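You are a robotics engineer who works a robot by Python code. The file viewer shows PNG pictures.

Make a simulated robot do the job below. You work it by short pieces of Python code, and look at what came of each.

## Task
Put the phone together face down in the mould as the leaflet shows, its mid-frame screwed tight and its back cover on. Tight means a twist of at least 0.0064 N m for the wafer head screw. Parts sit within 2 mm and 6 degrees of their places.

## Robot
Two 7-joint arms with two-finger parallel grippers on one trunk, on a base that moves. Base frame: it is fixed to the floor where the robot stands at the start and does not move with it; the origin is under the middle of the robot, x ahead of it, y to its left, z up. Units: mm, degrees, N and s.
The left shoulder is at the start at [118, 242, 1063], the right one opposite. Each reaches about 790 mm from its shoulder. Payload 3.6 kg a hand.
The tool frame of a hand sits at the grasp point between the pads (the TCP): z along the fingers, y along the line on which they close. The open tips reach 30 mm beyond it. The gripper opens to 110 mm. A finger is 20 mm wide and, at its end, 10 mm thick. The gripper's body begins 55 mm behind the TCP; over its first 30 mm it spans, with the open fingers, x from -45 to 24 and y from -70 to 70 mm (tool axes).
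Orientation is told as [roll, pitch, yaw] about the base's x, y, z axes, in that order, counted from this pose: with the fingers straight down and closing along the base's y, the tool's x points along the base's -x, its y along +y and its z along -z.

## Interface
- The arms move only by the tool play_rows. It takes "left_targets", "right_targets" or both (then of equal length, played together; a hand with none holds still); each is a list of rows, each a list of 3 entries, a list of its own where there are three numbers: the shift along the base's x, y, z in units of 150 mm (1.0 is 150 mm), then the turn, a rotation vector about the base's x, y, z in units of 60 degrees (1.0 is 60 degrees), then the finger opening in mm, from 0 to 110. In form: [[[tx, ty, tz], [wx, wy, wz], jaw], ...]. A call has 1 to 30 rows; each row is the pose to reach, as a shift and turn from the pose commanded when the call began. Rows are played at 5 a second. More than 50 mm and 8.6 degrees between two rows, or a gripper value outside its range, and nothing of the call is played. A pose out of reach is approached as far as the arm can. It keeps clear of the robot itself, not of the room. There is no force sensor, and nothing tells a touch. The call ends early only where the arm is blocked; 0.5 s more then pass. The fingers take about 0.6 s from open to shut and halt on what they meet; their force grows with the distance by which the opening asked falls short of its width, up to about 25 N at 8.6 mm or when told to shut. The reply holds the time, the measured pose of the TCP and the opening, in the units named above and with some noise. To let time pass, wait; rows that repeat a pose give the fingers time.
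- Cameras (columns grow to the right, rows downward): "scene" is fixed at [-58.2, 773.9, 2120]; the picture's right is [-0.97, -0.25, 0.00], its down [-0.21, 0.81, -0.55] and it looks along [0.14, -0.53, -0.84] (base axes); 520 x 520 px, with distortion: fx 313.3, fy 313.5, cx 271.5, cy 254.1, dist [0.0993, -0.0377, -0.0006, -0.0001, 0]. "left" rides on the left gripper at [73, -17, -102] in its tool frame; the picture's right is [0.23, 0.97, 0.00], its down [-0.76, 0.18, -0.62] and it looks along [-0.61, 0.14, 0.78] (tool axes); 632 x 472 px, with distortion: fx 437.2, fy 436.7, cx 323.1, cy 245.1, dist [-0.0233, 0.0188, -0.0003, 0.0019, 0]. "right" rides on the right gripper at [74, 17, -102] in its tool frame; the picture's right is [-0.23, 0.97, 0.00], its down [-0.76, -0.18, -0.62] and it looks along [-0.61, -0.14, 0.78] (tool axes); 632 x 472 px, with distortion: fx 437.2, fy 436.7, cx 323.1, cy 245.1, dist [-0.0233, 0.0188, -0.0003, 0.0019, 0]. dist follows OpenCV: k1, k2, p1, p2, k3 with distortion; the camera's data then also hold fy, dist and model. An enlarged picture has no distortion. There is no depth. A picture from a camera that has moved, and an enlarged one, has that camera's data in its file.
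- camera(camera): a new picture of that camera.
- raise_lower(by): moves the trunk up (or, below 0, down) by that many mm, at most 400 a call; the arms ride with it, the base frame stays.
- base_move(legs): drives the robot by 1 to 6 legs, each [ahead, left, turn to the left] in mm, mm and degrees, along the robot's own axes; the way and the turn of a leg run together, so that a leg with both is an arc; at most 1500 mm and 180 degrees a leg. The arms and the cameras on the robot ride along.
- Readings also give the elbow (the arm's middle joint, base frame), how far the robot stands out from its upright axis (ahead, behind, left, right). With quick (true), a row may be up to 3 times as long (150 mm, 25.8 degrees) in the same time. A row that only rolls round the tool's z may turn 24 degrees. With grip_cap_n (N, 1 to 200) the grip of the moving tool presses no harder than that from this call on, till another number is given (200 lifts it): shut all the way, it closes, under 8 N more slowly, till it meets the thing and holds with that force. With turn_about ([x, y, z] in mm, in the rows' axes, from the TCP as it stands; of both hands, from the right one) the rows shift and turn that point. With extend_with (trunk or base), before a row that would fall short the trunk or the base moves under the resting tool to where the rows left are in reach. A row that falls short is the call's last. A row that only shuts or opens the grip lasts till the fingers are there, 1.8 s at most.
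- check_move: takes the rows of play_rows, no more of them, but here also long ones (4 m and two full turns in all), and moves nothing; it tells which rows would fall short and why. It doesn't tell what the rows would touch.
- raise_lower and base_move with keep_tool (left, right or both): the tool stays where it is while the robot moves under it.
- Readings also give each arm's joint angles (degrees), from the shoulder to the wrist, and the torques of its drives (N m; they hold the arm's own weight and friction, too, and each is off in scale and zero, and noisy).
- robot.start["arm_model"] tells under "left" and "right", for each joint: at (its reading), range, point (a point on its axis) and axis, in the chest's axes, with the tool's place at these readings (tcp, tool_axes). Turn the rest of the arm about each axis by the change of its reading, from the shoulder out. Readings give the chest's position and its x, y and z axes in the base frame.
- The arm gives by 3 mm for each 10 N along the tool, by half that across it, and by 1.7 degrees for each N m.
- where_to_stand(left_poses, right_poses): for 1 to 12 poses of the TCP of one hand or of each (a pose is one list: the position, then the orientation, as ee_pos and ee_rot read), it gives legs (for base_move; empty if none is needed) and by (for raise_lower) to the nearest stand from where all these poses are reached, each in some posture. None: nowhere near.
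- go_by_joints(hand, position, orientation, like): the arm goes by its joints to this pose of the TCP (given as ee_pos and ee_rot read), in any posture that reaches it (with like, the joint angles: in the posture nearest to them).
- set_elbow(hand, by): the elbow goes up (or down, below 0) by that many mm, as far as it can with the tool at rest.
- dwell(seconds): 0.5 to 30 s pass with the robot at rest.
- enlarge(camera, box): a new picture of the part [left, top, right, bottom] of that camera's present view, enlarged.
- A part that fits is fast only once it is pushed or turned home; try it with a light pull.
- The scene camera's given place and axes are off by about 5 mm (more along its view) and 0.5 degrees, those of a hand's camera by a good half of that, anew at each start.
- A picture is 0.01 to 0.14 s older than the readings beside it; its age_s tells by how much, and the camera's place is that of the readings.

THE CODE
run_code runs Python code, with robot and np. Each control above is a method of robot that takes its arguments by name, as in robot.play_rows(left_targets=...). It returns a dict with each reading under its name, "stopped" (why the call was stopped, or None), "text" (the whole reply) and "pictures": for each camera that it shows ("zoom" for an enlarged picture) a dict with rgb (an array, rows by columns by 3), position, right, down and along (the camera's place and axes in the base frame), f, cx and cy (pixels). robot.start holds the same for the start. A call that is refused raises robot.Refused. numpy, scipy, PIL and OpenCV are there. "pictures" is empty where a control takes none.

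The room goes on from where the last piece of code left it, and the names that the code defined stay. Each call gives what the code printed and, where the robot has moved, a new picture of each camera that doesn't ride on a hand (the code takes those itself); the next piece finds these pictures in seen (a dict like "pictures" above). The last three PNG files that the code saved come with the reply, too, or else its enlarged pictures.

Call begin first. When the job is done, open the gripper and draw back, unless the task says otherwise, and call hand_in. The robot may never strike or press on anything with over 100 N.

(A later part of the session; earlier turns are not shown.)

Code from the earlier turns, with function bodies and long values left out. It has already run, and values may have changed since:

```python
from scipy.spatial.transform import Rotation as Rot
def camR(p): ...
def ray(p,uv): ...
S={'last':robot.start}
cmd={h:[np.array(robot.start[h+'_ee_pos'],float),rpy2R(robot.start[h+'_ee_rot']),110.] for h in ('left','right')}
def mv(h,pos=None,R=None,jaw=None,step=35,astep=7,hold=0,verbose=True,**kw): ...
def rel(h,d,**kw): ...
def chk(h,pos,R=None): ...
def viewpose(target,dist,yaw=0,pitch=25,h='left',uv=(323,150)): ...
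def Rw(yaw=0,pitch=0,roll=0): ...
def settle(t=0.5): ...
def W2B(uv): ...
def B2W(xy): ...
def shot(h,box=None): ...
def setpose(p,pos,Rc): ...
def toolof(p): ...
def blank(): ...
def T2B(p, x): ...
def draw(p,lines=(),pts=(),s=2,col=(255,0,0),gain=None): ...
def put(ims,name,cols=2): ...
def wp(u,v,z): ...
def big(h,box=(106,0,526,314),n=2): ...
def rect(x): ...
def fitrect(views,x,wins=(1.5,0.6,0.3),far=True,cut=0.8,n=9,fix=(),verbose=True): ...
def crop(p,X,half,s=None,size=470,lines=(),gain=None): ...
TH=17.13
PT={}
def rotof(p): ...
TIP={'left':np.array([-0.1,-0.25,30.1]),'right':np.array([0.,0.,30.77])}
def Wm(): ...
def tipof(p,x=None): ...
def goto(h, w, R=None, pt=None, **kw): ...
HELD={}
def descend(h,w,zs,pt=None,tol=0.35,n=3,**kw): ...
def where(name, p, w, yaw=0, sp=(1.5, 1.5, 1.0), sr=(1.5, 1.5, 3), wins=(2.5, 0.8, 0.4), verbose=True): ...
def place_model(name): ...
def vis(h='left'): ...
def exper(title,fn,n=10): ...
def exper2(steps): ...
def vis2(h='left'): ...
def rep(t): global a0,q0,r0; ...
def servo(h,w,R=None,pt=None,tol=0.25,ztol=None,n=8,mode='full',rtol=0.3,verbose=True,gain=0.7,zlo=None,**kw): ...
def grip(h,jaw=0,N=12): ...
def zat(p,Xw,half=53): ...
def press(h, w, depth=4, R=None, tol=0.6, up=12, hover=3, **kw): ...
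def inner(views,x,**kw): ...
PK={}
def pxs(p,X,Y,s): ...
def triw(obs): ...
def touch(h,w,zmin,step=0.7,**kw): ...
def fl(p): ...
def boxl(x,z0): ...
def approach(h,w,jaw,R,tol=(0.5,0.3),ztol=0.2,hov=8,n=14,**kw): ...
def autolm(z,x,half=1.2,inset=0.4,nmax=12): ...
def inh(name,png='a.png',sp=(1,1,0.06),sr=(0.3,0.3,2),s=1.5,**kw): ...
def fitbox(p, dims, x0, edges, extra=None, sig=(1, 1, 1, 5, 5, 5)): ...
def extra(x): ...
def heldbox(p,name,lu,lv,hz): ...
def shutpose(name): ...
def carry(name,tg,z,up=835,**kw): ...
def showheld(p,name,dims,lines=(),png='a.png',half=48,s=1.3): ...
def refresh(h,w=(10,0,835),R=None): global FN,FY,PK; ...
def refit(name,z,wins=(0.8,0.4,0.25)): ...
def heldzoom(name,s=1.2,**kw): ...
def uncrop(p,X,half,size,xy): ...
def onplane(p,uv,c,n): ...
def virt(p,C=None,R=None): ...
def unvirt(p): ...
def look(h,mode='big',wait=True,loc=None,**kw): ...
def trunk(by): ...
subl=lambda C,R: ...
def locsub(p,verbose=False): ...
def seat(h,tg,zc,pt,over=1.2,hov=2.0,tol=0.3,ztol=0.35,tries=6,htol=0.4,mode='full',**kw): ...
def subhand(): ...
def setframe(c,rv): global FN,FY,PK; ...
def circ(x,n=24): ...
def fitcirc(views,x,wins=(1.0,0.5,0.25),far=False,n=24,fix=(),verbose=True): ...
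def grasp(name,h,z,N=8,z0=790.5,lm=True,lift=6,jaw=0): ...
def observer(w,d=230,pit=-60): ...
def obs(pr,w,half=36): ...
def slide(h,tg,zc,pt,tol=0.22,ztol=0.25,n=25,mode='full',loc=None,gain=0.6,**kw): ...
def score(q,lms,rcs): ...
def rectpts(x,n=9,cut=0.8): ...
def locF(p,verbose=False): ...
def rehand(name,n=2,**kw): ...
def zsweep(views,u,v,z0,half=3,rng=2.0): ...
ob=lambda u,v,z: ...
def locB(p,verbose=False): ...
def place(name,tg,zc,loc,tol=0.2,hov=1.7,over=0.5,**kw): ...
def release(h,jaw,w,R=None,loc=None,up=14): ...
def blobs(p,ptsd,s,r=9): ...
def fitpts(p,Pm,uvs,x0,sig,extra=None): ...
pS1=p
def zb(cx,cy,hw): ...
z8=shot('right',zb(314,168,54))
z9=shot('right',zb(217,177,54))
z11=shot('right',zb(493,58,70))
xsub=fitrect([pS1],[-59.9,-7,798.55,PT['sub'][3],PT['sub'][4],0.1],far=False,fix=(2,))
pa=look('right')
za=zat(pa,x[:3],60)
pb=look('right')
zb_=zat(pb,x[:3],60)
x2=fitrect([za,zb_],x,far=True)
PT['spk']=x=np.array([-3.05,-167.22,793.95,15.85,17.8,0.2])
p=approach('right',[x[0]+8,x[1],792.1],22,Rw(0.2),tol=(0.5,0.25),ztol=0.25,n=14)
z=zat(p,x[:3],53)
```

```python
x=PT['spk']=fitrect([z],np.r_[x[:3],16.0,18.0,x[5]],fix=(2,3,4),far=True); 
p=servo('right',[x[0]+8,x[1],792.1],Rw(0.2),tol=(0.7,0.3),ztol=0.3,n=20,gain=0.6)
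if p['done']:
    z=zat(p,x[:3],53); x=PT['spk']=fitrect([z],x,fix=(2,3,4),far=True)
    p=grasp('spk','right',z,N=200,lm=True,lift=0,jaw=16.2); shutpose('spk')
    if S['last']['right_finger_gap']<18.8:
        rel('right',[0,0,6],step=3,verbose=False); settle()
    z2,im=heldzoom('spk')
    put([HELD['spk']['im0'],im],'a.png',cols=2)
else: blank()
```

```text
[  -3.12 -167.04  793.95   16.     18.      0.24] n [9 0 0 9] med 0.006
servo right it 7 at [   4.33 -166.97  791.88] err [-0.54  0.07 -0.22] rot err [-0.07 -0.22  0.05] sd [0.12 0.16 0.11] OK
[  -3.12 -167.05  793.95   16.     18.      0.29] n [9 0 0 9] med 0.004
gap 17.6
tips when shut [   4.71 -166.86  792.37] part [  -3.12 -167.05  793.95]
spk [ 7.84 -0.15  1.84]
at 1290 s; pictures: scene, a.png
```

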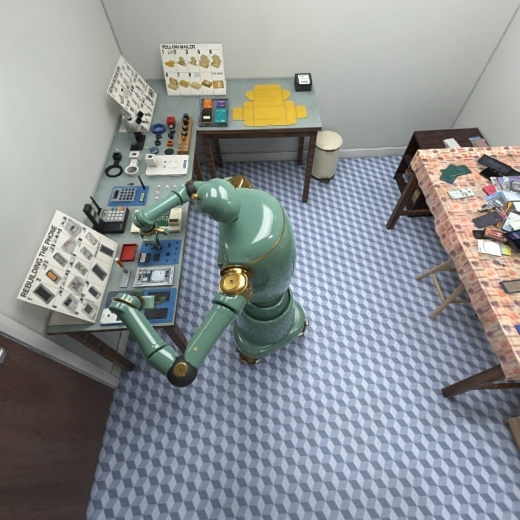

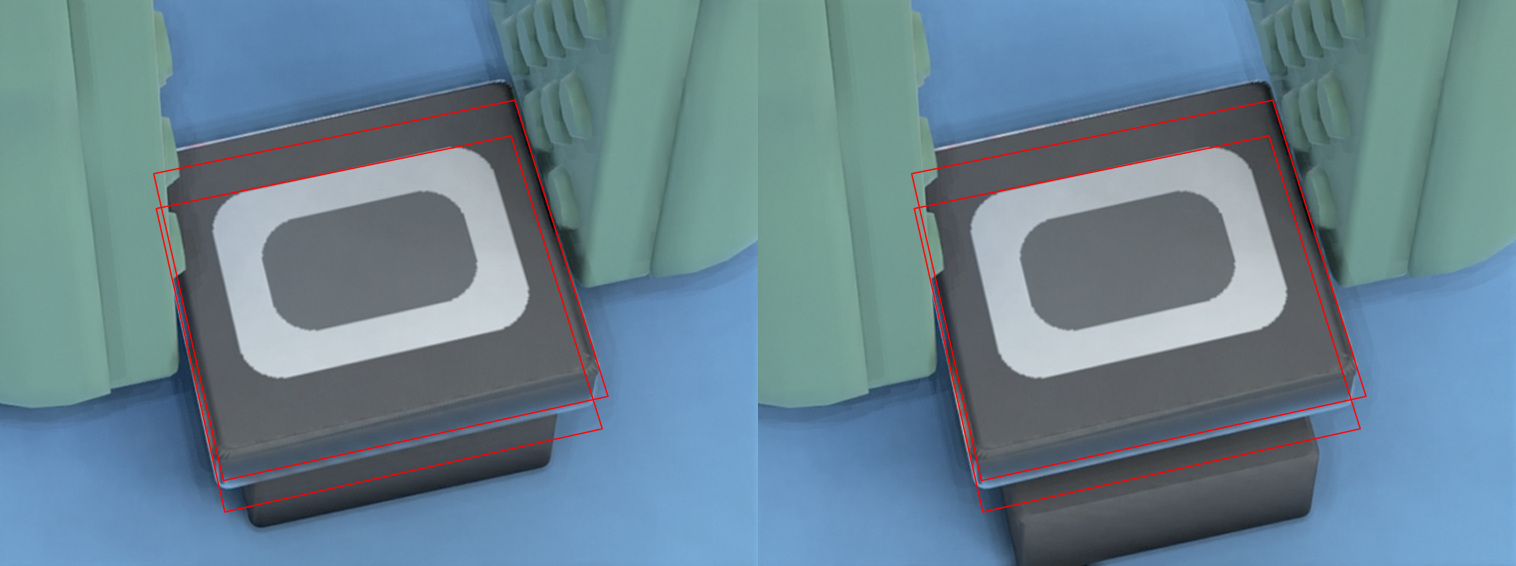

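```python
def inspect_side(name,dims,R=None,half=53,s=1.6,w=(-60,-90,900),gap=None):
    H=HELD[name]; c=B2W(cmd['right'][0]+cmd['right'][1]@TIP['right'])
    goto('right',[c[0],c[1],max(c[2],830)],step=12,verbose=False)
    goto('right',w,R,step=25,verbose=False)
    observer(w); pr=look('right'); print(tipof(pr),rotof(pr))
    zo=obs(pr,tipof(pr,0.5*(H['pt']+TIP['right'])),half=half); g=(gap or S['last']['right_finger_gap'])/2
    im1=draw(zo,heldbox(pr,name,*dims)+[T2B(pr,TIP['right']+np.array([[10,g,-10],[10,g,0],[-10,g,0],[-10,g,-10]]))],s=s,gain=0.7)
    return pr,zo,im1
pr,zo,im1=inspect_side('spk',(16,18,3.45),Rw(0))
put([im1,draw(zo,s=1.6,gain=0.7)],'a.png',cols=1)
```

```text
loc lm 74 edge 71 med 0.050 corr [ 0.57  0.68  0.13 -0.01 -0.15  0.05] sd [0.13 0.16 0.14 0.03 0.03 0.02]
[-59.69 -90.95 899.66] [ 0.25 -0.07  0.16]
at 1295 s; pictures: scene, a.png
```

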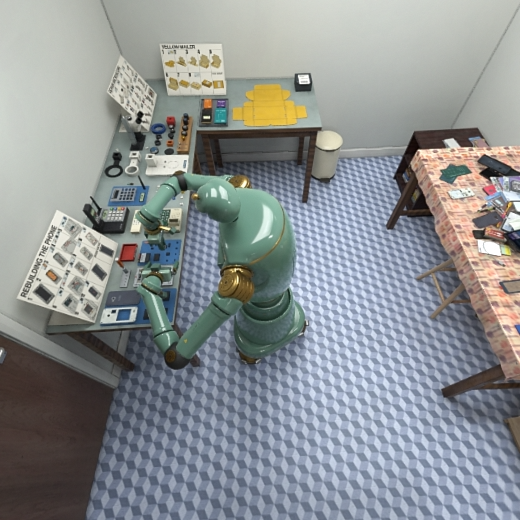

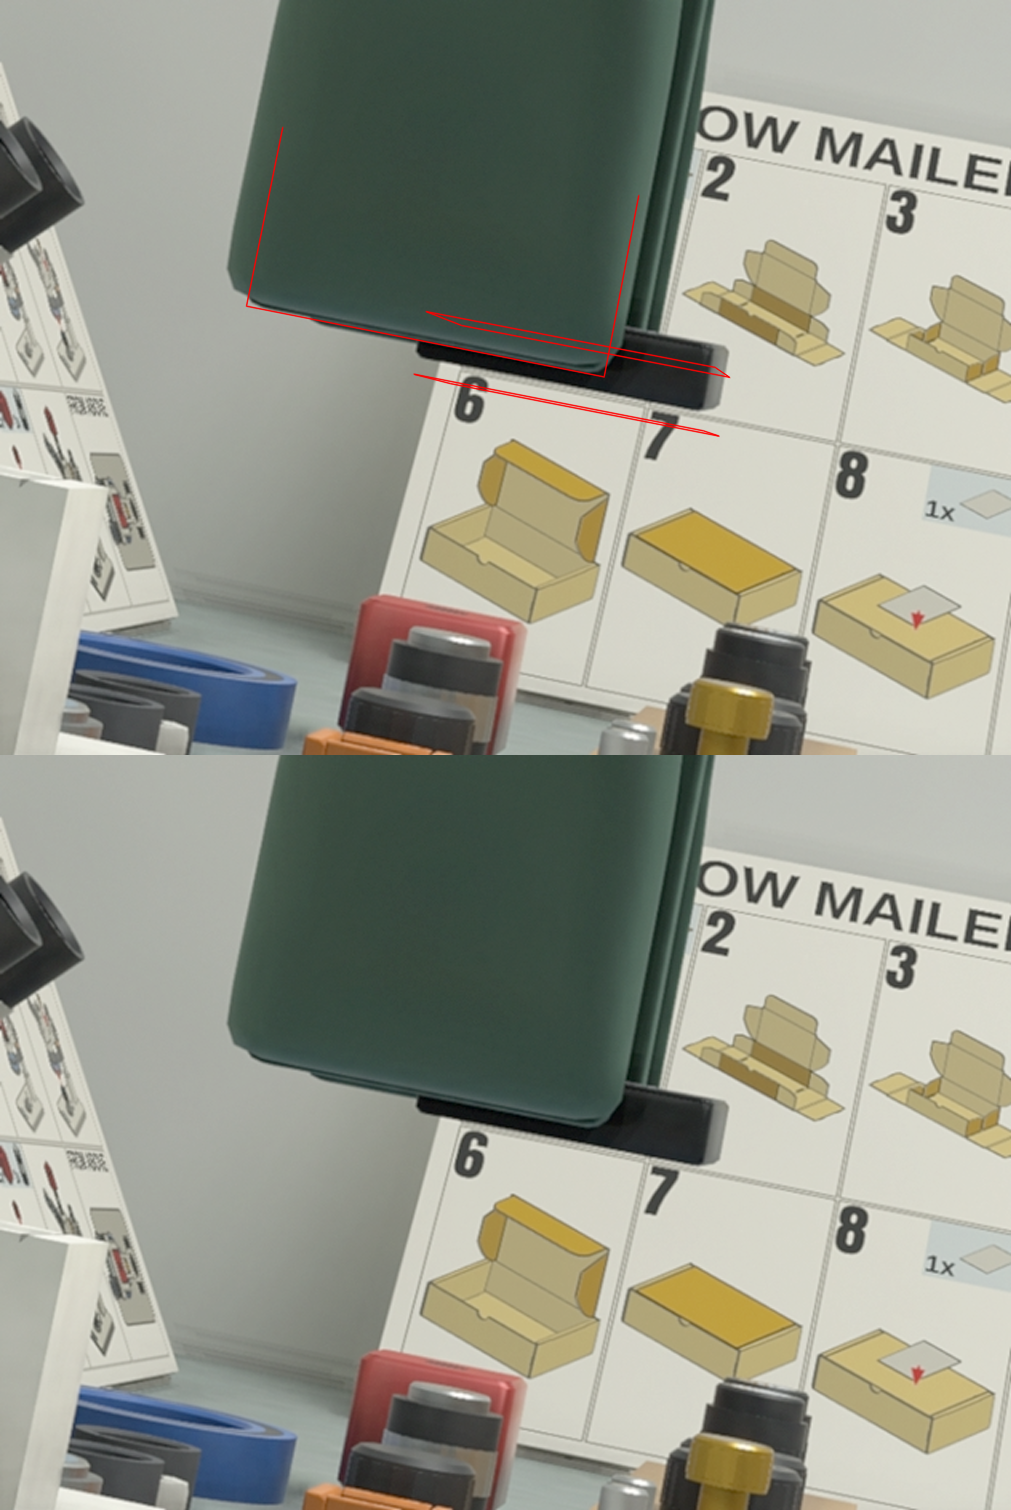

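```python
H=HELD['spk']; tp,tR=toolof(H['pg']); H['pt']=H['pt']+tR.T@Wm()@np.array([0.58,0.05,0.95])
H['Rt']=tR.T@Wm()@Rot.from_euler('yz',[1.5,0.2],degrees=True).as_matrix(); print(H['pt']-TIP['right'])
z2=zat(pr,tipof(pr,H['pt']),53); imh=draw(z2,[(l,(0,255,0)) for l in heldbox(pr,'spk',16,18,3.45)],s=1.2,gain=0.7)
goto('left',[-60,200,950],Rw(270,-30),verbose=False)
goto('right',[-55,-40,860],step=25,verbose=False)
tg=np.array([-60.1,-14.85])
p=carry('spk',tg,803.0,up=835,loc=locF)
print('near corner',tipof(p,TIP['right']+[10,0,0]))
im=showheld(p,'spk',(16,18,3.45),lines=[rect(PK['sub'])],png=None,half=60,s=1.2)
put([imh,im],'a.png')
```

```text
[ 7.25 -0.11  0.89]
servo right it 2 at [-60.05 -15.31 803.67] err [ 0.05 -0.46  0.67] rot err [ 0.07 -0.08 -0.06] sd [0.07 0.04 0.08] OK
near corner [-62.82 -15.2  804.48]
at 1304 s; pictures: scene, a.png
```

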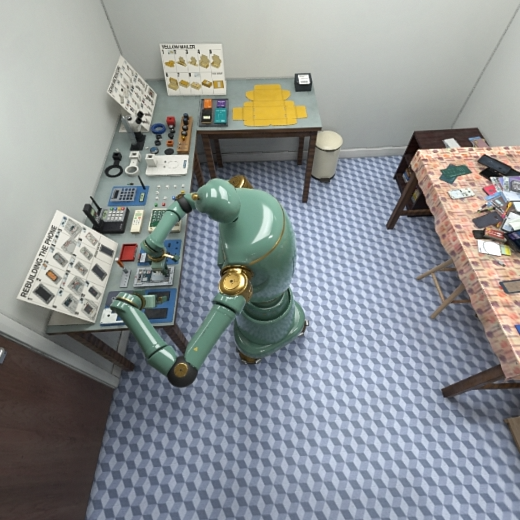

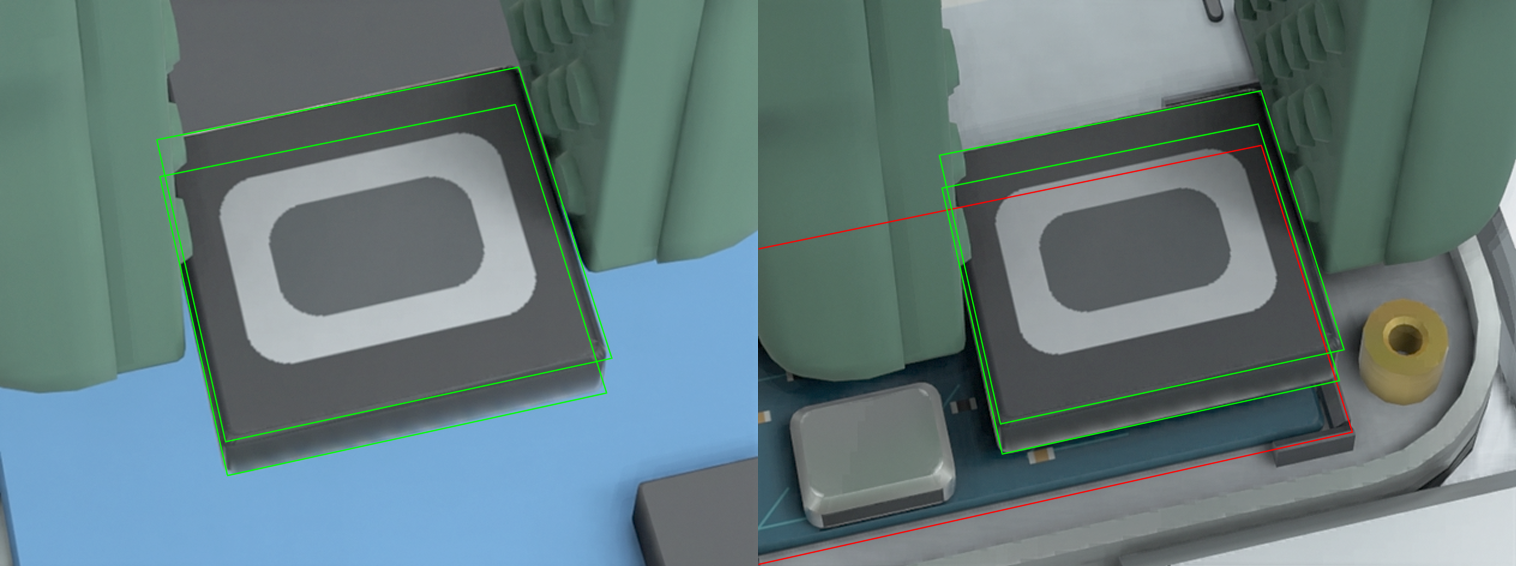

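```python
p=seat('right',tg,800.35,H['pt'],hov=1.6,over=0.8,tol=(0.18,0.35),tries=5,loc=locF)
print('near corner',tipof(p,TIP['right']+[10,0,0]),p['done'])
im=showheld(p,'spk',(16,18,3.45),lines=[rect(PK['sub'])],png=None,half=60,s=1.2)
put([im,draw(shot('right'),s=1.2)],'a.png')
```

```text
try 0 hover err [-0.15  0.1   1.16] down err [ 0.21 -0.4  -0.13] tips z 801.34 [12.64 -0.76  5.53] 
 try 1 hover err [ 0.15 -0.14  1.84] down err [-0.32 -0.02  0.01] tips z 801.48 [12.88 -1.22  5.75] 
 try 2 hover err [0.08 0.39 1.33] down err [ 0.52 -0.49  0.07] tips z 801.53 [13.36 -0.67  6.01] 
 try 3 hover err [-0.05 -0.02  1.38] down err [ 0.44 -0.   -0.09] tips z 801.38 [12.84 -1.36  5.68] 
 try 4 hover err [-0.55  0.52  1.47] down err [-0.15 -0.16 -0.08] tips z 801.40 [12.8  -0.68  5.73] OK
near corner [-63.03 -14.9  801.08] True
at 1329 s; pictures: scene, a.png
```

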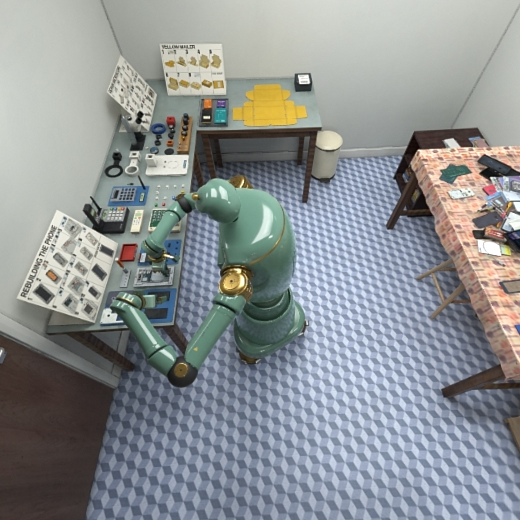

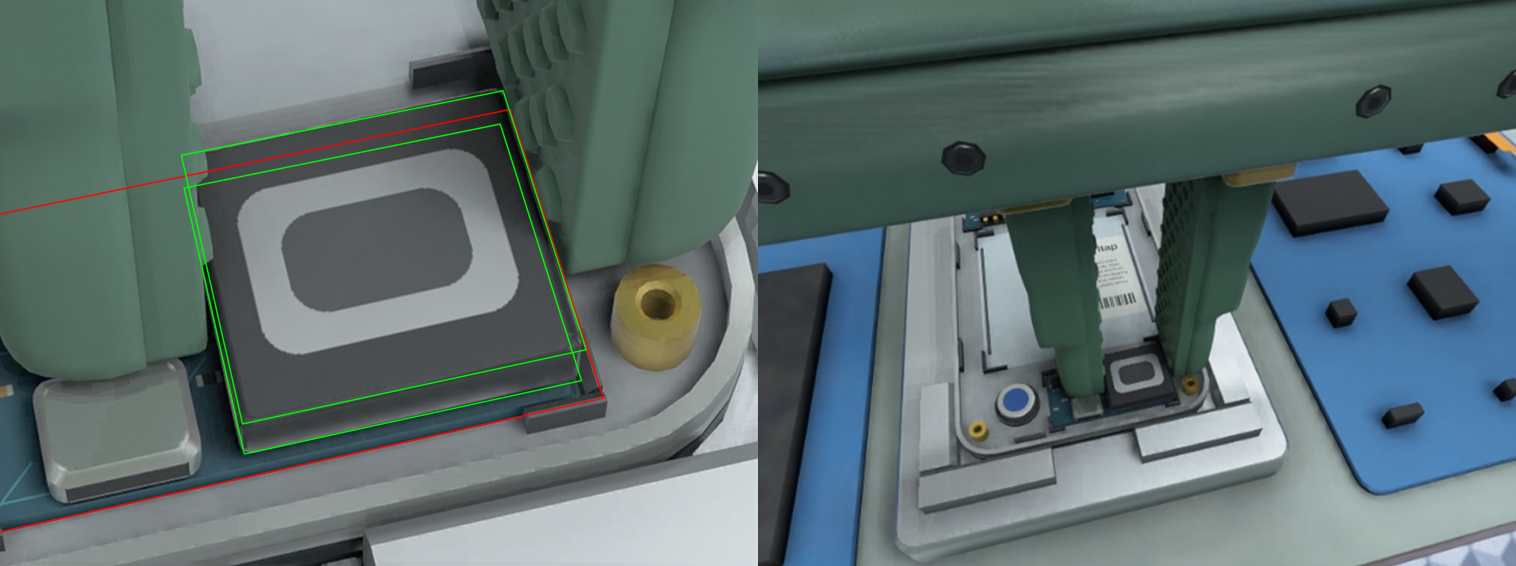

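```python
p=release('right',20.5,[-55,-5,824],loc=locF); pa=p
goto('right',[-70,-25,826],Rw(0,-5),verbose=False); pb=look('right',loc=locF)
xs=fitrect([pa,pb],[-60.1,-15,802.0,16,18,0],far=True,fix=(3,4))
print(zsweep([pa,pb],-60.1,-15,802,half=7))
put([crop(pa,[-60,-12,801],18,size=700,lines=[rect(xs)]),crop(pb,[-60,-12,801],18,size=700,lines=[rect(xs),rect(np.r_[xs[:2],798.55,xs[3:]])])],'a.png',cols=2)
```

```text
locate: too few
[-61.8  -14.49 805.15  16.    18.     0.28] n [15  0  6 17] med 0.015
(800.0, 0.32)
at 1335 s; pictures: scene, a.png
```

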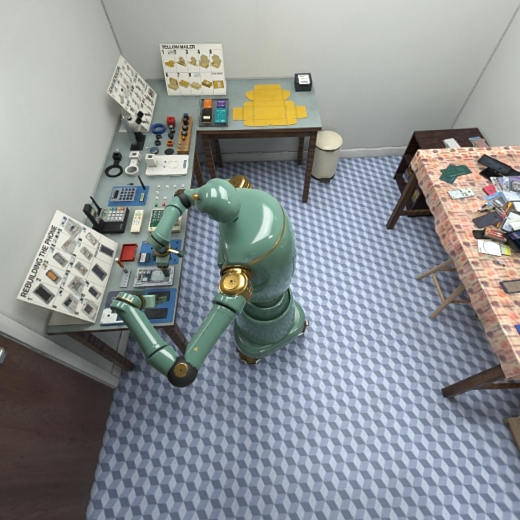

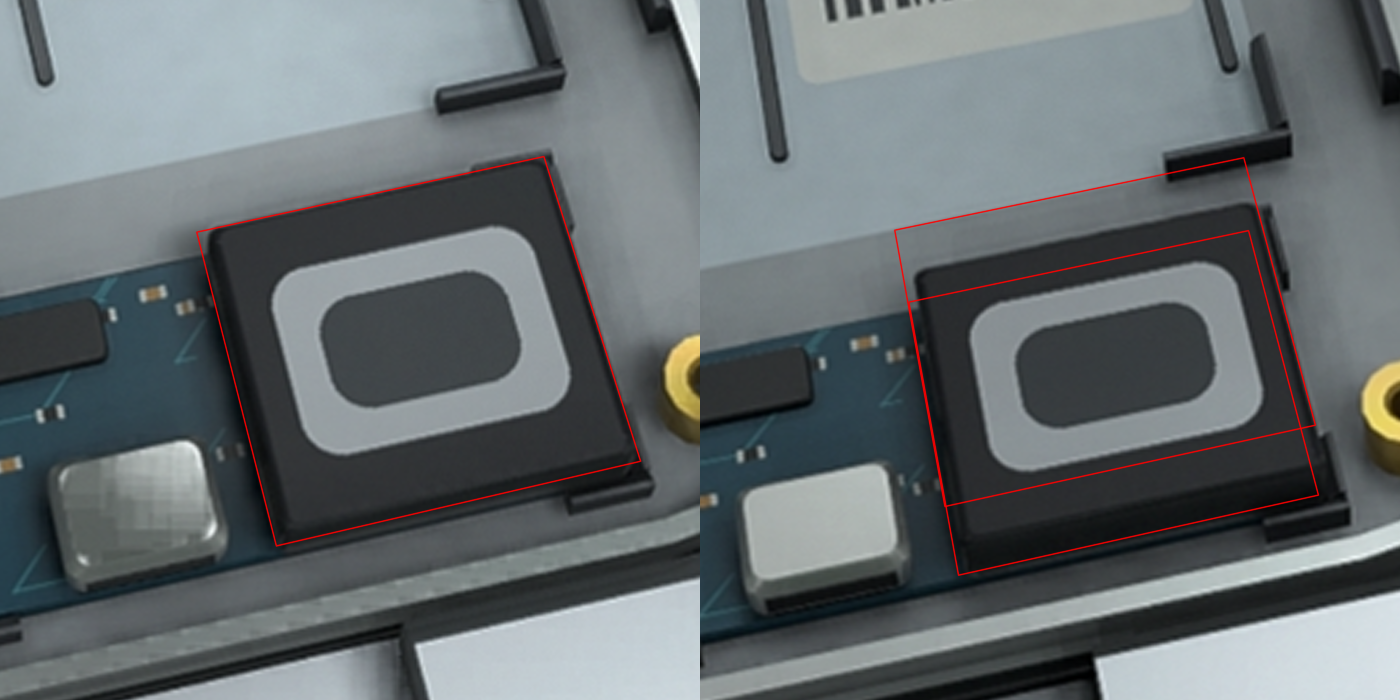

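```python
xs=fitrect([pa],[-60.1,-15,802.0,16,18,0],far=True,fix=(2,3,4))
goto('right',[-58,-15,820],Rw(0),verbose=False)
mv('right',jaw=0,verbose=False,grip_cap_n=12); settle()
press('right',[-59,-15.5,802.0],3,R=Rw(0),loc=locF)
mv('right',jaw=110,verbose=False); goto('right',[-50,-15,826],Rw(0,5),verbose=False); pb=look('right',loc=locF)
xs=fitrect([pb],xs,far=True,fix=(2,3,4))
put([crop(pa,[-60,-12,801],18,size=700,lines=[rect(xs)]),crop(pb,[-60,-12,801],18,size=700,lines=[rect(xs),rect(np.r_[xs[:2],798.55,xs[3:]])])],'a.png',cols=2)
```

```text
[-60.58 -15.23 802.    16.    18.     0.41] n [8 0 0 9] med 0.012
servo right it 1 at [-58.97 -15.54 804.67] err [ 0.03 -0.04 -0.33] rot err [-0.18 -0.02 -0.06] sd [0.13 0.11 0.12] OK
pressed at [-59.09 -15.23 801.91] dtorque [-2.08  0.14 -1.7 ]
[-60.39 -15.07 802.    16.    18.     0.3 ] n [9 0 0 8] med 0.015
at 1346 s; pictures: scene, a.png
```

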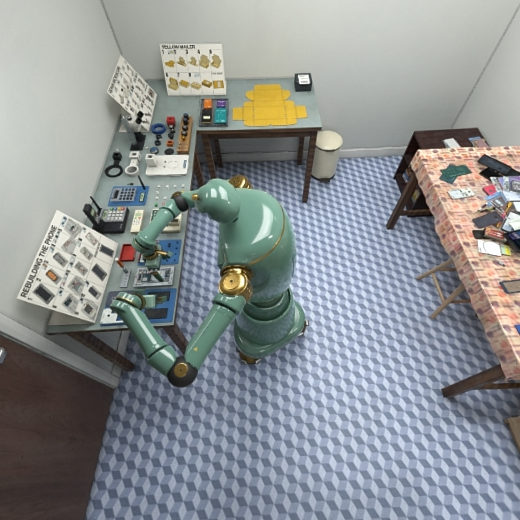

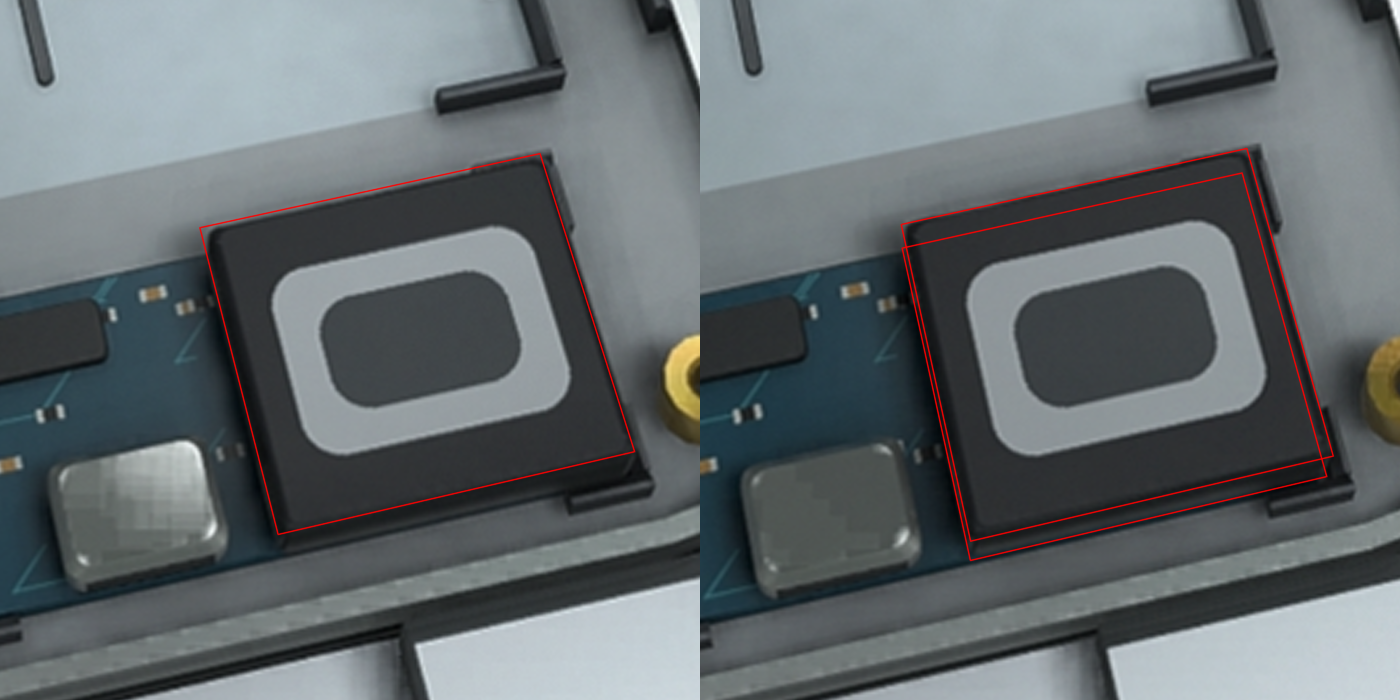

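```python
goto('right',[-50,-15,860],Rw(0),verbose=False)
goto('right',[40,-190,860],Rw(0),verbose=False)
XV=[]
for w,R in [([50,-190,835],Rw(0,10)),([15,-185,822],Rw(0,0)),([88,-195,830],Rw(0,12))]:
    goto('right',w,R,jaw=110,verbose=False); XV.append(look('right'))
put([crop(XV[0],[47,-204,791],48,size=900)],'a.png',cols=1)
put([crop(XV[1],[12,-204,791],12,size=700),crop(XV[2],[82,-204,791],12,size=700)],'b.png',cols=2)
```

```text
loc lm 10 edge 15 med 0.009 corr [ 1.3   0.33 -0.47  0.   -0.02  0.03] sd [0.21 0.24 0.12 0.06 0.06 0.04]
  loc lm 8 edge 20 med 0.018 corr [ 1.1  -0.69 -0.89 -0.05 -0.06  0.05] sd [0.2  0.22 0.15 0.06 0.05 0.04]
  loc lm 0 edge 14 med 0.014 corr [ 0.9  -0.12  0.2  -0.   -0.01 -0.  ] sd [0.32 0.32 0.95 0.07 0.07 0.05]
at 1353 s; pictures: scene, a.png, b.png
```

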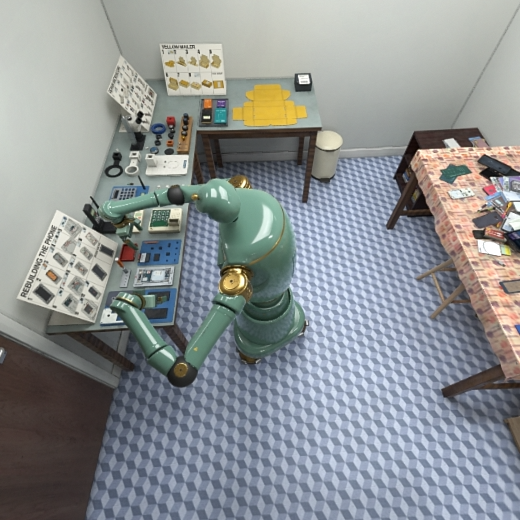

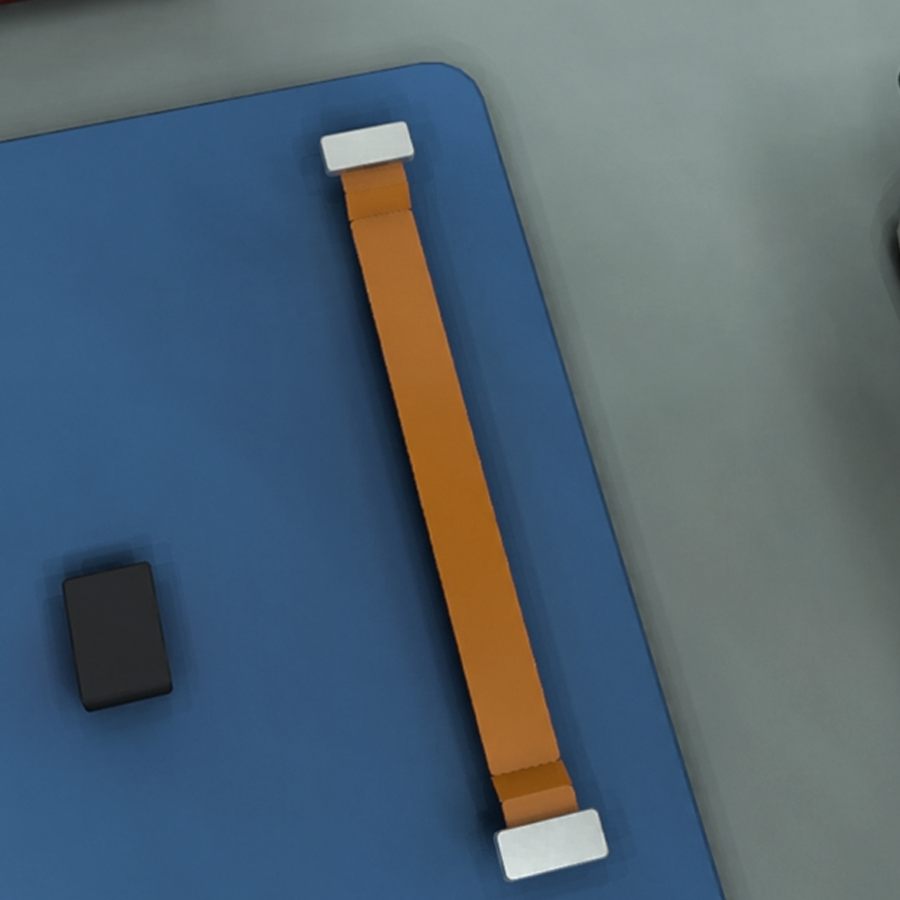

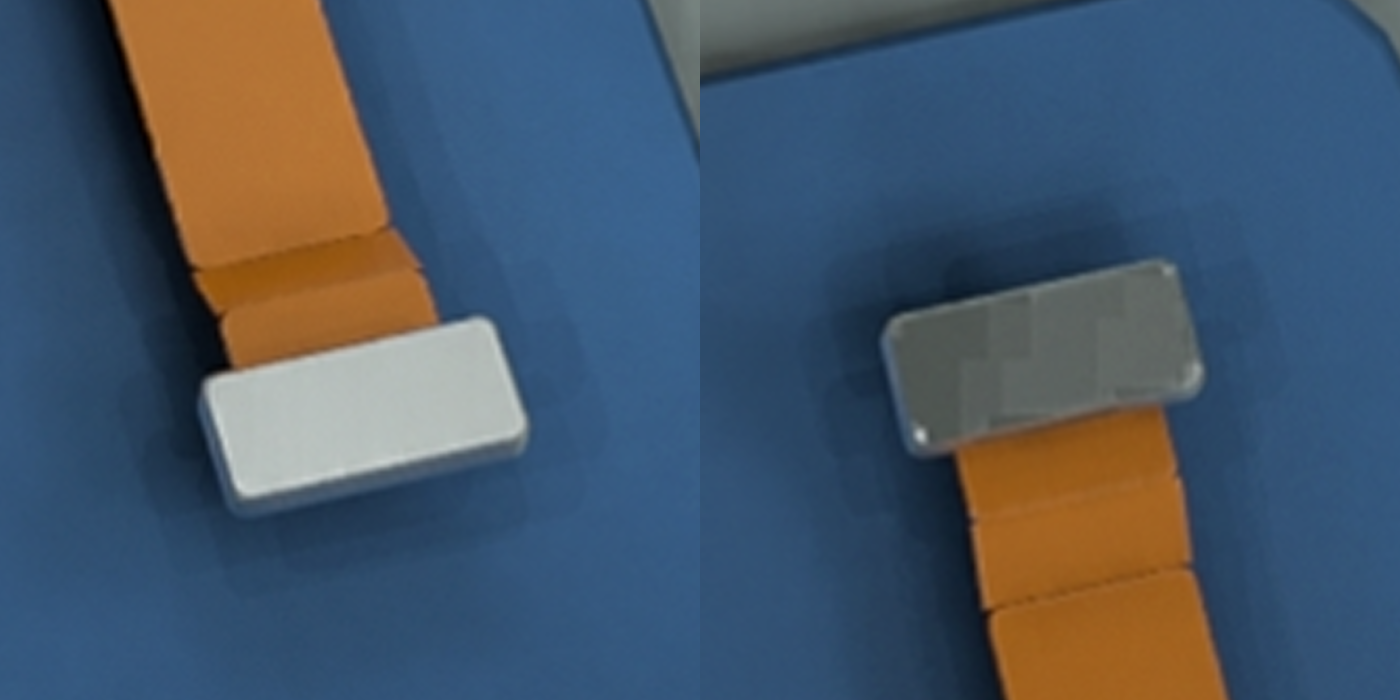

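```python
goto('right',[45,-165,840],Rw(-10,0,0),verbose=False)
for w,R in [([40,-160,835],Rw(-30,0,0)),([5,-190,822],Rw(0,-22))]:
    goto('right',w,R,jaw=110,verbose=False); XV.append(look('right'))
put([crop(XV[3],[47,-204,791],42,size=750),crop(XV[4],[30,-204,791],22,size=750)],'a.png',cols=2)
```

```text
loc lm 32 edge 22 med 0.012 corr [ 1.03  0.13  0.42  0.02 -0.02  0.02] sd [0.16 0.18 0.14 0.05 0.05 0.03]
  loc lm 5 edge 20 med 0.027 corr [0.51 0.81 0.29 0.03 0.01 0.04] sd [0.21 0.2  0.17 0.05 0.05 0.04]
at 1357 s; pictures: scene, a.png
```

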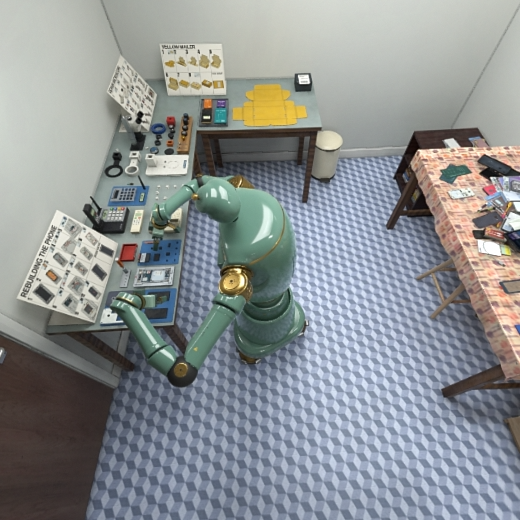

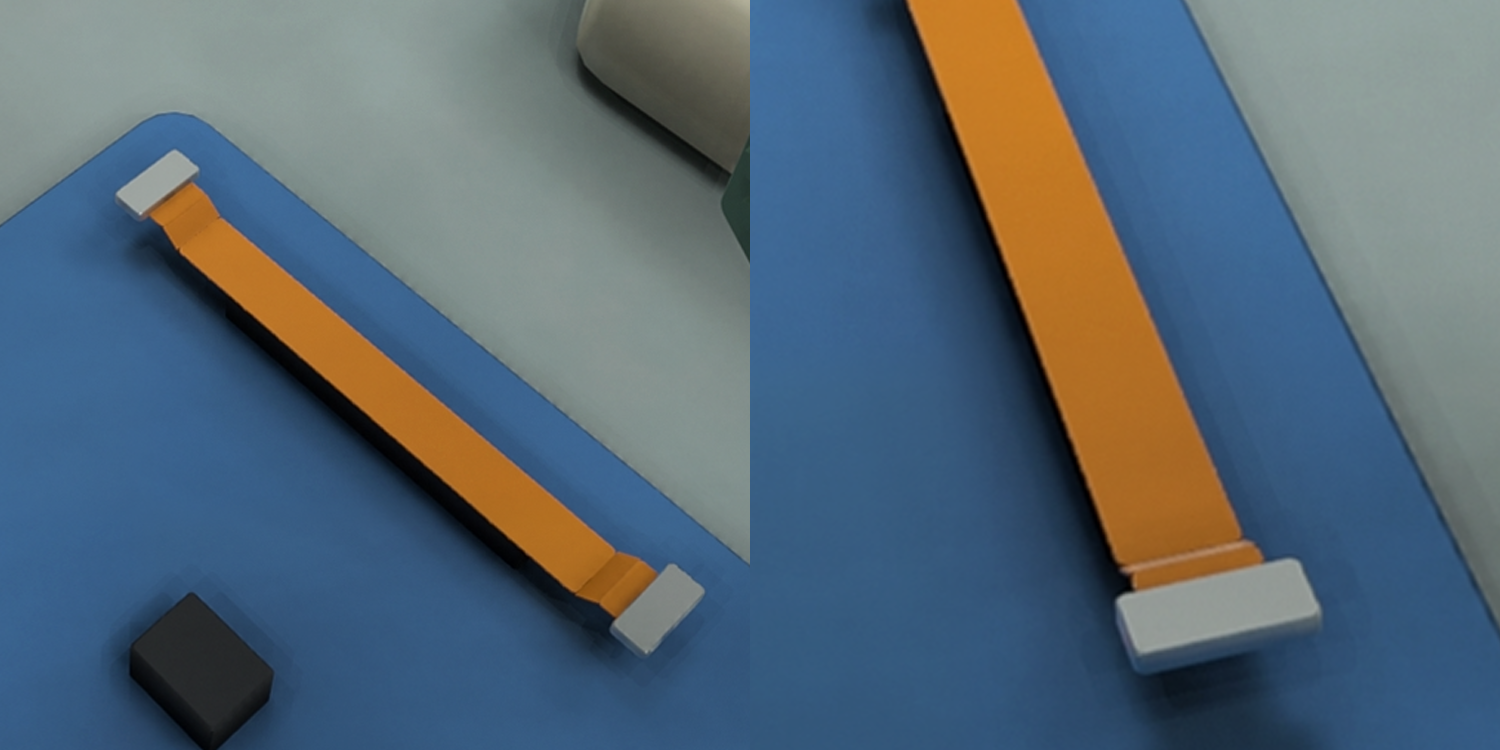

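```python
def U(i,X,half,size,xy): return uncrop(XV[i],X,half,size,xy)
a0=lambda xy:U(0,[47,-204,791],48,900,xy); a3=lambda xy:U(3,[47,-204,791],42,750,xy); a4=lambda xy:U(4,[30,-204,791],22,750,(xy[0]-750,xy[1])); a1=lambda xy:U(1,[12,-204,791],12,700,xy)
def tr(obs):
    A=np.zeros((3,3)); b=np.zeros(3)
    for p_,uv in obs:
        o,v=ray(p_,uv); v=v/np.linalg.norm(v); M=np.eye(3)-np.outer(v,v); A+=M; b+=M@o
    return B2W(np.linalg.solve(A,b))
print('near plug',tr([(XV[0],a0((553,844))),(XV[3],a3((658,609))),(XV[4],a4((1219,608))),(XV[1],a1((365,408)))]))
print('far plug',tr([(XV[0],a0((367,146))),(XV[3],a3((157,182)))]))
print('near fold L',tr([(XV[0],a0((492,777))),(XV[3],a3((576,596))),(XV[1],a1((192,270)))]))
print('near fold R',tr([(XV[0],a0((561,760))),(XV[3],a3((617,550))),(XV[1],a1((391,227)))]))
print('far fold L',tr([(XV[0],a0((351,221))),(XV[3],a3((179,250)))]))
print('far fold R',tr([(XV[0],a0((412,209))),(XV[3],a3((220,217)))]))
blank()
```

```text
near plug [   8.92 -203.34  793.44]
far plug [  81.01 -203.32  793.74]
near fold L [  15.81 -199.72  790.95]
near fold R [  15.87 -206.64  791.11]
far fold L [  73.81 -199.97  790.75]
far fold R [  73.98 -206.95  790.46]
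at 1357 s; pictures: z.png
```

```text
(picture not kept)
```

```python
vs_=[XV[0],XV[1],XV[3],XV[4]]
rb=fitrect(vs_,[44.9,-203.33,790.8,58,7,-0.05],far=False,fix=(0,3))
pn=fitrect([XV[0],XV[1],XV[3],XV[4]],[8.92,-203.34,793.5,4.3,10,0],far=True,fix=(2,))
pf_=fitrect([XV[0],XV[3],XV[2]],[81.0,-203.34,793.5,4.3,10,0],far=True,fix=(2,))
PT['flex']=x=rb.copy()
goto('right',[44.9,-203.3,830],Rw(0),verbose=False)
mv('right',jaw=14,verbose=False,grip_cap_n=200)
p=approach('right',[44.9,x[1],797],11,Rw(x[5]),tol=(0.8,0.5),ztol=0.6,hov=6,n=5)
z=zat(p,[32,x[1],x[2]],70); x3=fitrect([z],x,far=False,fix=(0,2,3,4))
put([draw(z,[W2B(rect(x)),W2B(rect(pn))],s=1.2,gain=0.7),draw(shot('right'),s=1.2)],'a.png',cols=2)
```

```text
[  44.9  -203.26  790.85   58.      7.08   -0.05] n [36 36 36 36] med 0.031
[   8.92 -203.27  793.5     4.3     9.96   -0.13] n [36  0  0 36] med 0.050
[  81.15 -203.32  793.5     4.37    9.99   -0.01] n [18  0  0 27] med 0.046
servo right it 1 at [  45.15 -203.03  802.64] err [ 0.25  0.23 -0.36] rot err [0.17 0.19 0.06] sd [0.18 0.19 0.13] OK
servo right it 1 at [  45.04 -203.71  797.23] err [ 0.14 -0.45  0.23] rot err [ 0.07 -0.26  0.07] sd [0.18 0.19 0.13] OK
[  44.9  -203.1   790.85   58.      7.08    0.06] n [0 0 4 6] med 0.018
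at 1363 s; pictures: scene, a.png
```

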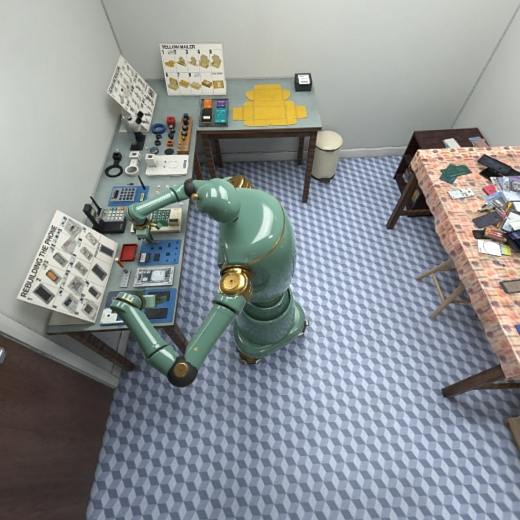

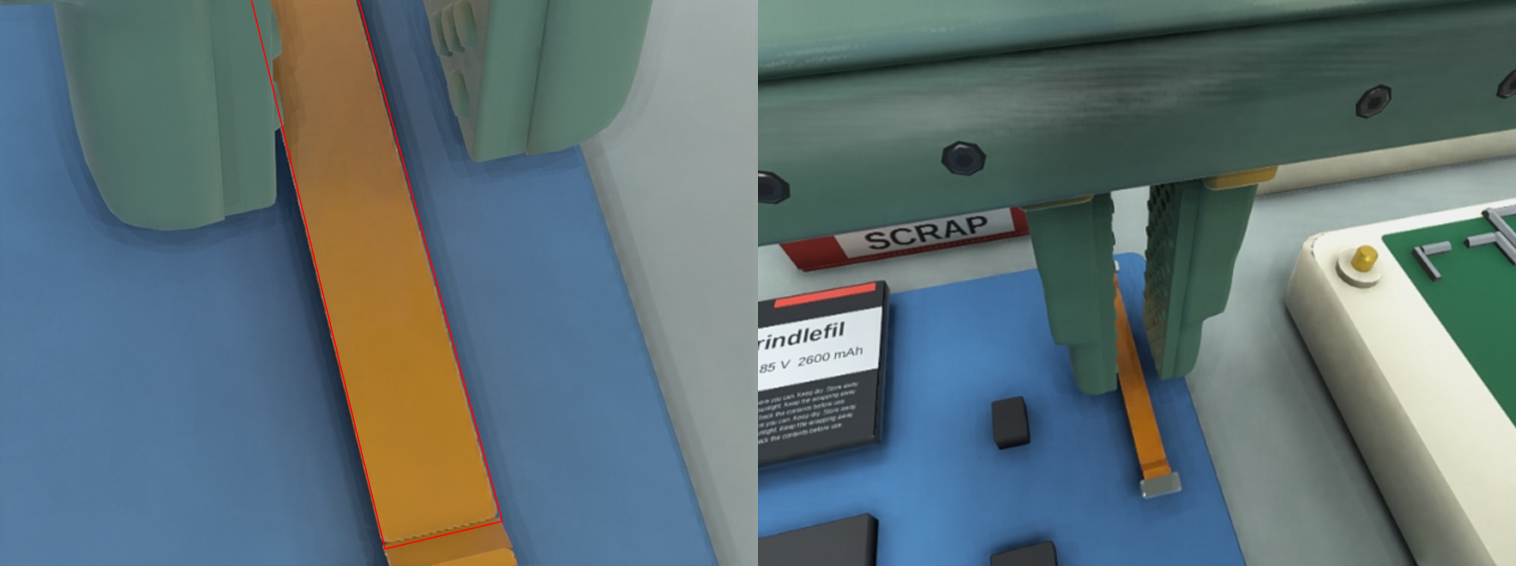

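```python
x=PT['flex']=np.array([45.0,-203.15,790.85,58,7.05,0.0])
p=servo('right',[x[0],x[1],789.9],Rw(0),tol=(0.8,0.25),ztol=0.25,n=20,gain=0.6)
if p['done']:
    z=zat(p,[32,x[1],x[2]],70); x3=fitrect([z],x,far=False,fix=(0,2,3,4)); 
    p=grasp('flex','right',z,N=200,z0=790.55,lm=False,lift=0,jaw=5.4); shutpose('flex')
    b0=setpose(big('right'),p['position'],camR(p))
    if 6<S['last']['right_finger_gap']<7.8:
        rel('right',[0,0,6],step=3,verbose=False); settle()
    b1=setpose(big('right'),p['position'],camR(p))
    L_=[rect(x),rect(pn),rect(pf_)]
    put([crop(b0,[35,-203,791],36,size=750,lines=L_),crop(b1,[35,-203,791],36,size=750,lines=L_)],'a.png',cols=2)
else: blank()
```

```text
servo right it 2 at [  45.1  -203.1   789.86] err [ 0.1   0.05 -0.04] rot err [-0.02 -0.26 -0.01] sd [0.18 0.18 0.14] OK
[  45.   -203.11  790.85   58.      7.05    0.02] n [0 9 5 6] med 0.019
gap 5.8
tips when shut [  44.4  -203.08  790.36] part [  45.   -203.15  790.85]
flex [-0.6  -0.07 -0.19]
at 1368 s; pictures: scene, a.png
```

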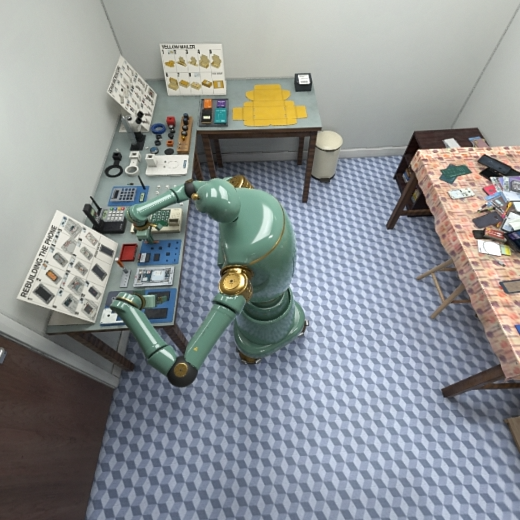

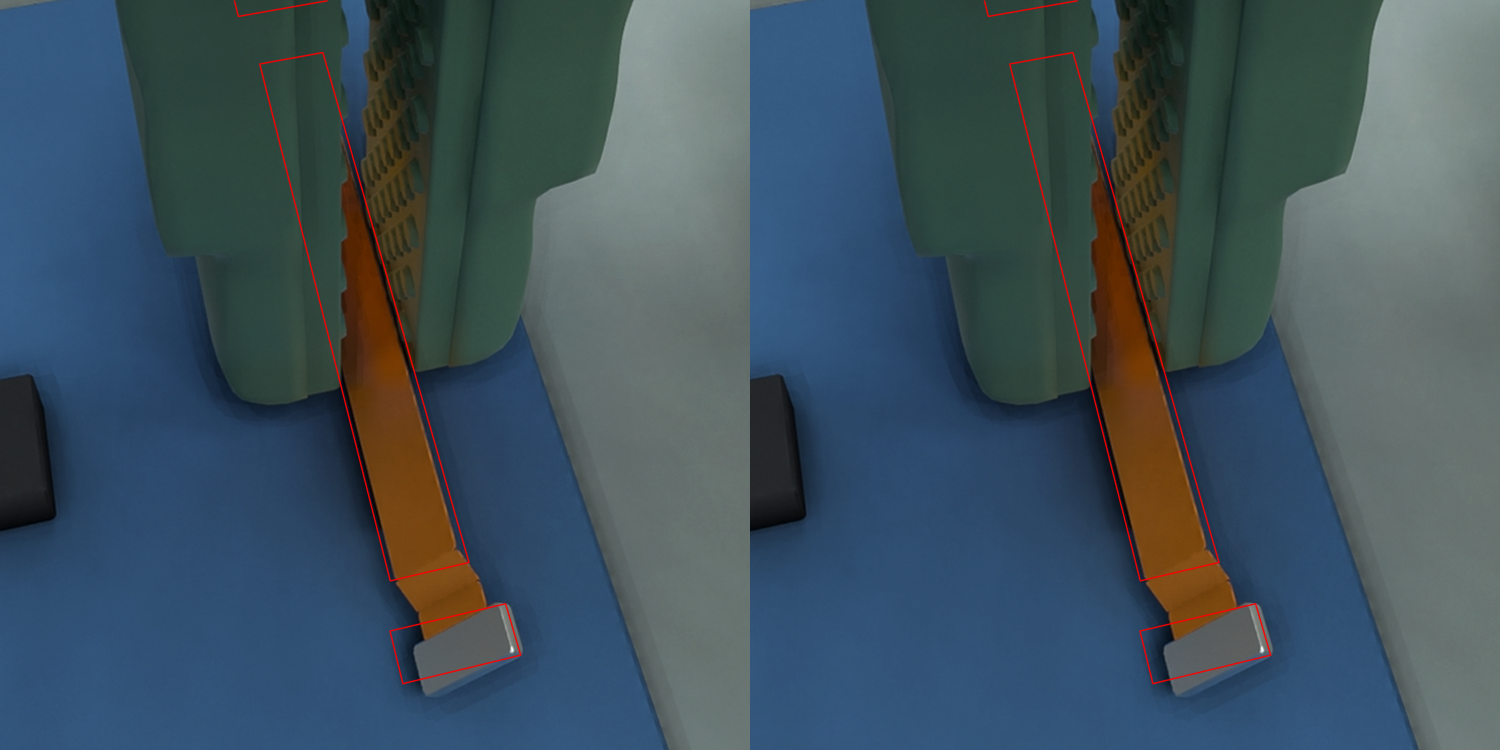

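```python
pr=look('right'); print(tipof(pr), S['last']['right_finger_gap'])
zf=zat(pr,[12,-203.3,791],53)
P,R=viewpose(wp(25,-203,791),215,TH+270,-25,'left',uv=(323,190)); print(B2W(P+R@TIP['left'])); chk('left',P,R)
put(draw(zf,[W2B(rect(x)),W2B(rect(pn))],s=1.8,gain=0.7),'a.png')
```

```text
loc lm 0 edge 9 med 0.024 corr [ 0.49 -0.4   0.53 -0.01 -0.01  0.01] sd [0.67 0.27 0.75 0.07 0.07 0.06]
[  44.2  -203.07  790.54] 5.8
[  16.55 -148.44  822.12]
every row is in reach
at 1368 s; pictures: scene, a.png
```

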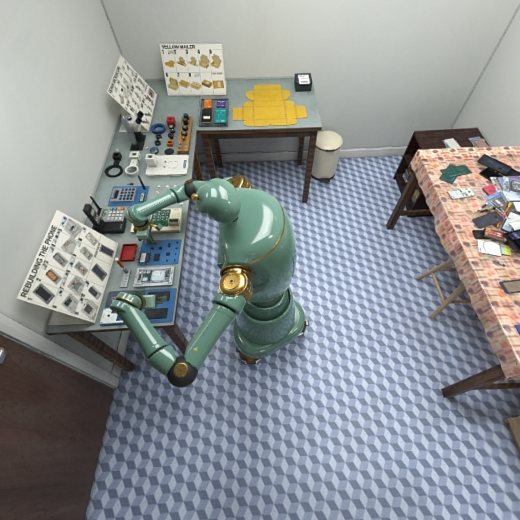

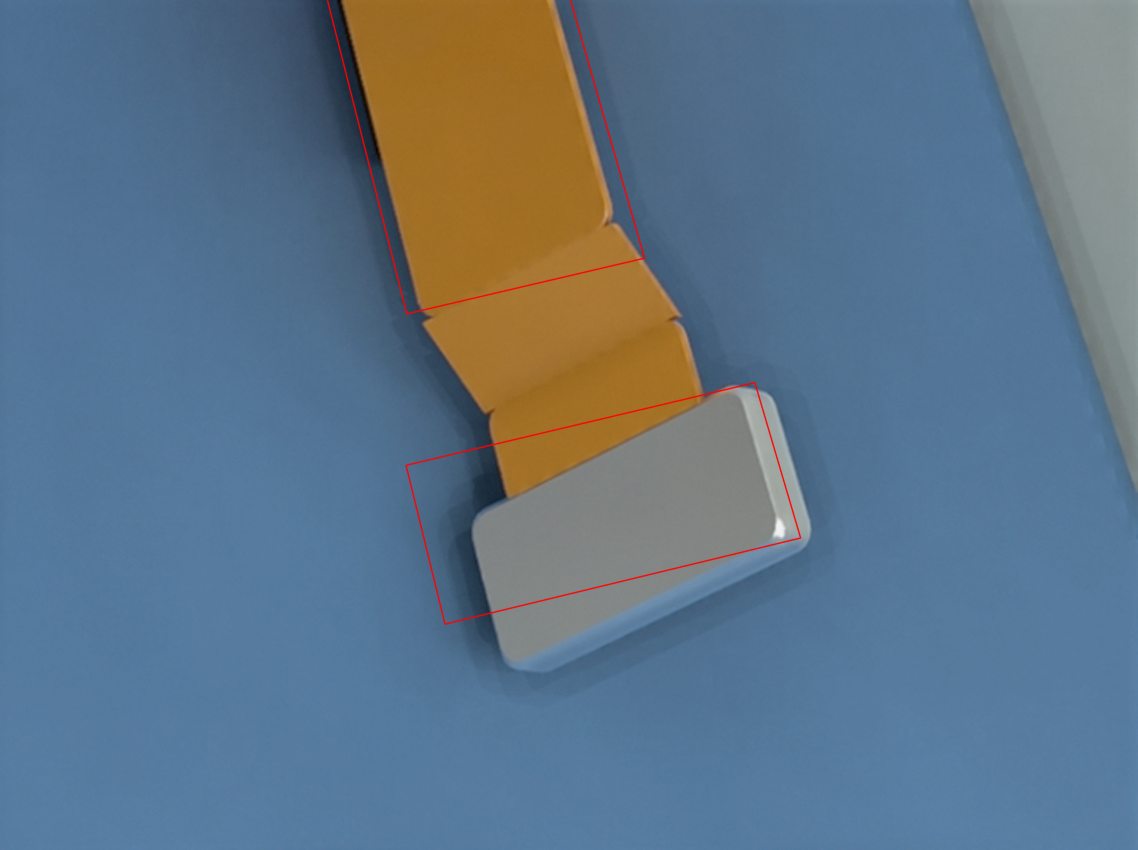

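```python
mv('right',jaw=9.5,verbose=False); settle(1.0)
b0=setpose(big('right'),p['position'],camR(p))
mv('right',jaw=16,verbose=False); settle()
rel('right',[0,0,16],step=6,verbose=False); mv('right',jaw=110,verbose=False)
goto('right',[40,-160,835],Rw(-30,0,0),verbose=False); pa=look('right')
L_=[rect(x)]
put([crop(b0,[35,-203,791],36,size=750,lines=L_),crop(pa,[45,-203,791],42,size=750,lines=L_)],'a.png',cols=2)
```

```text
loc lm 33 edge 22 med 0.011 corr [ 0.27 -0.83  0.25 -0.02 -0.01  0.08] sd [0.17 0.19 0.14 0.05 0.05 0.03]
at 1375 s; pictures: scene, a.png
```

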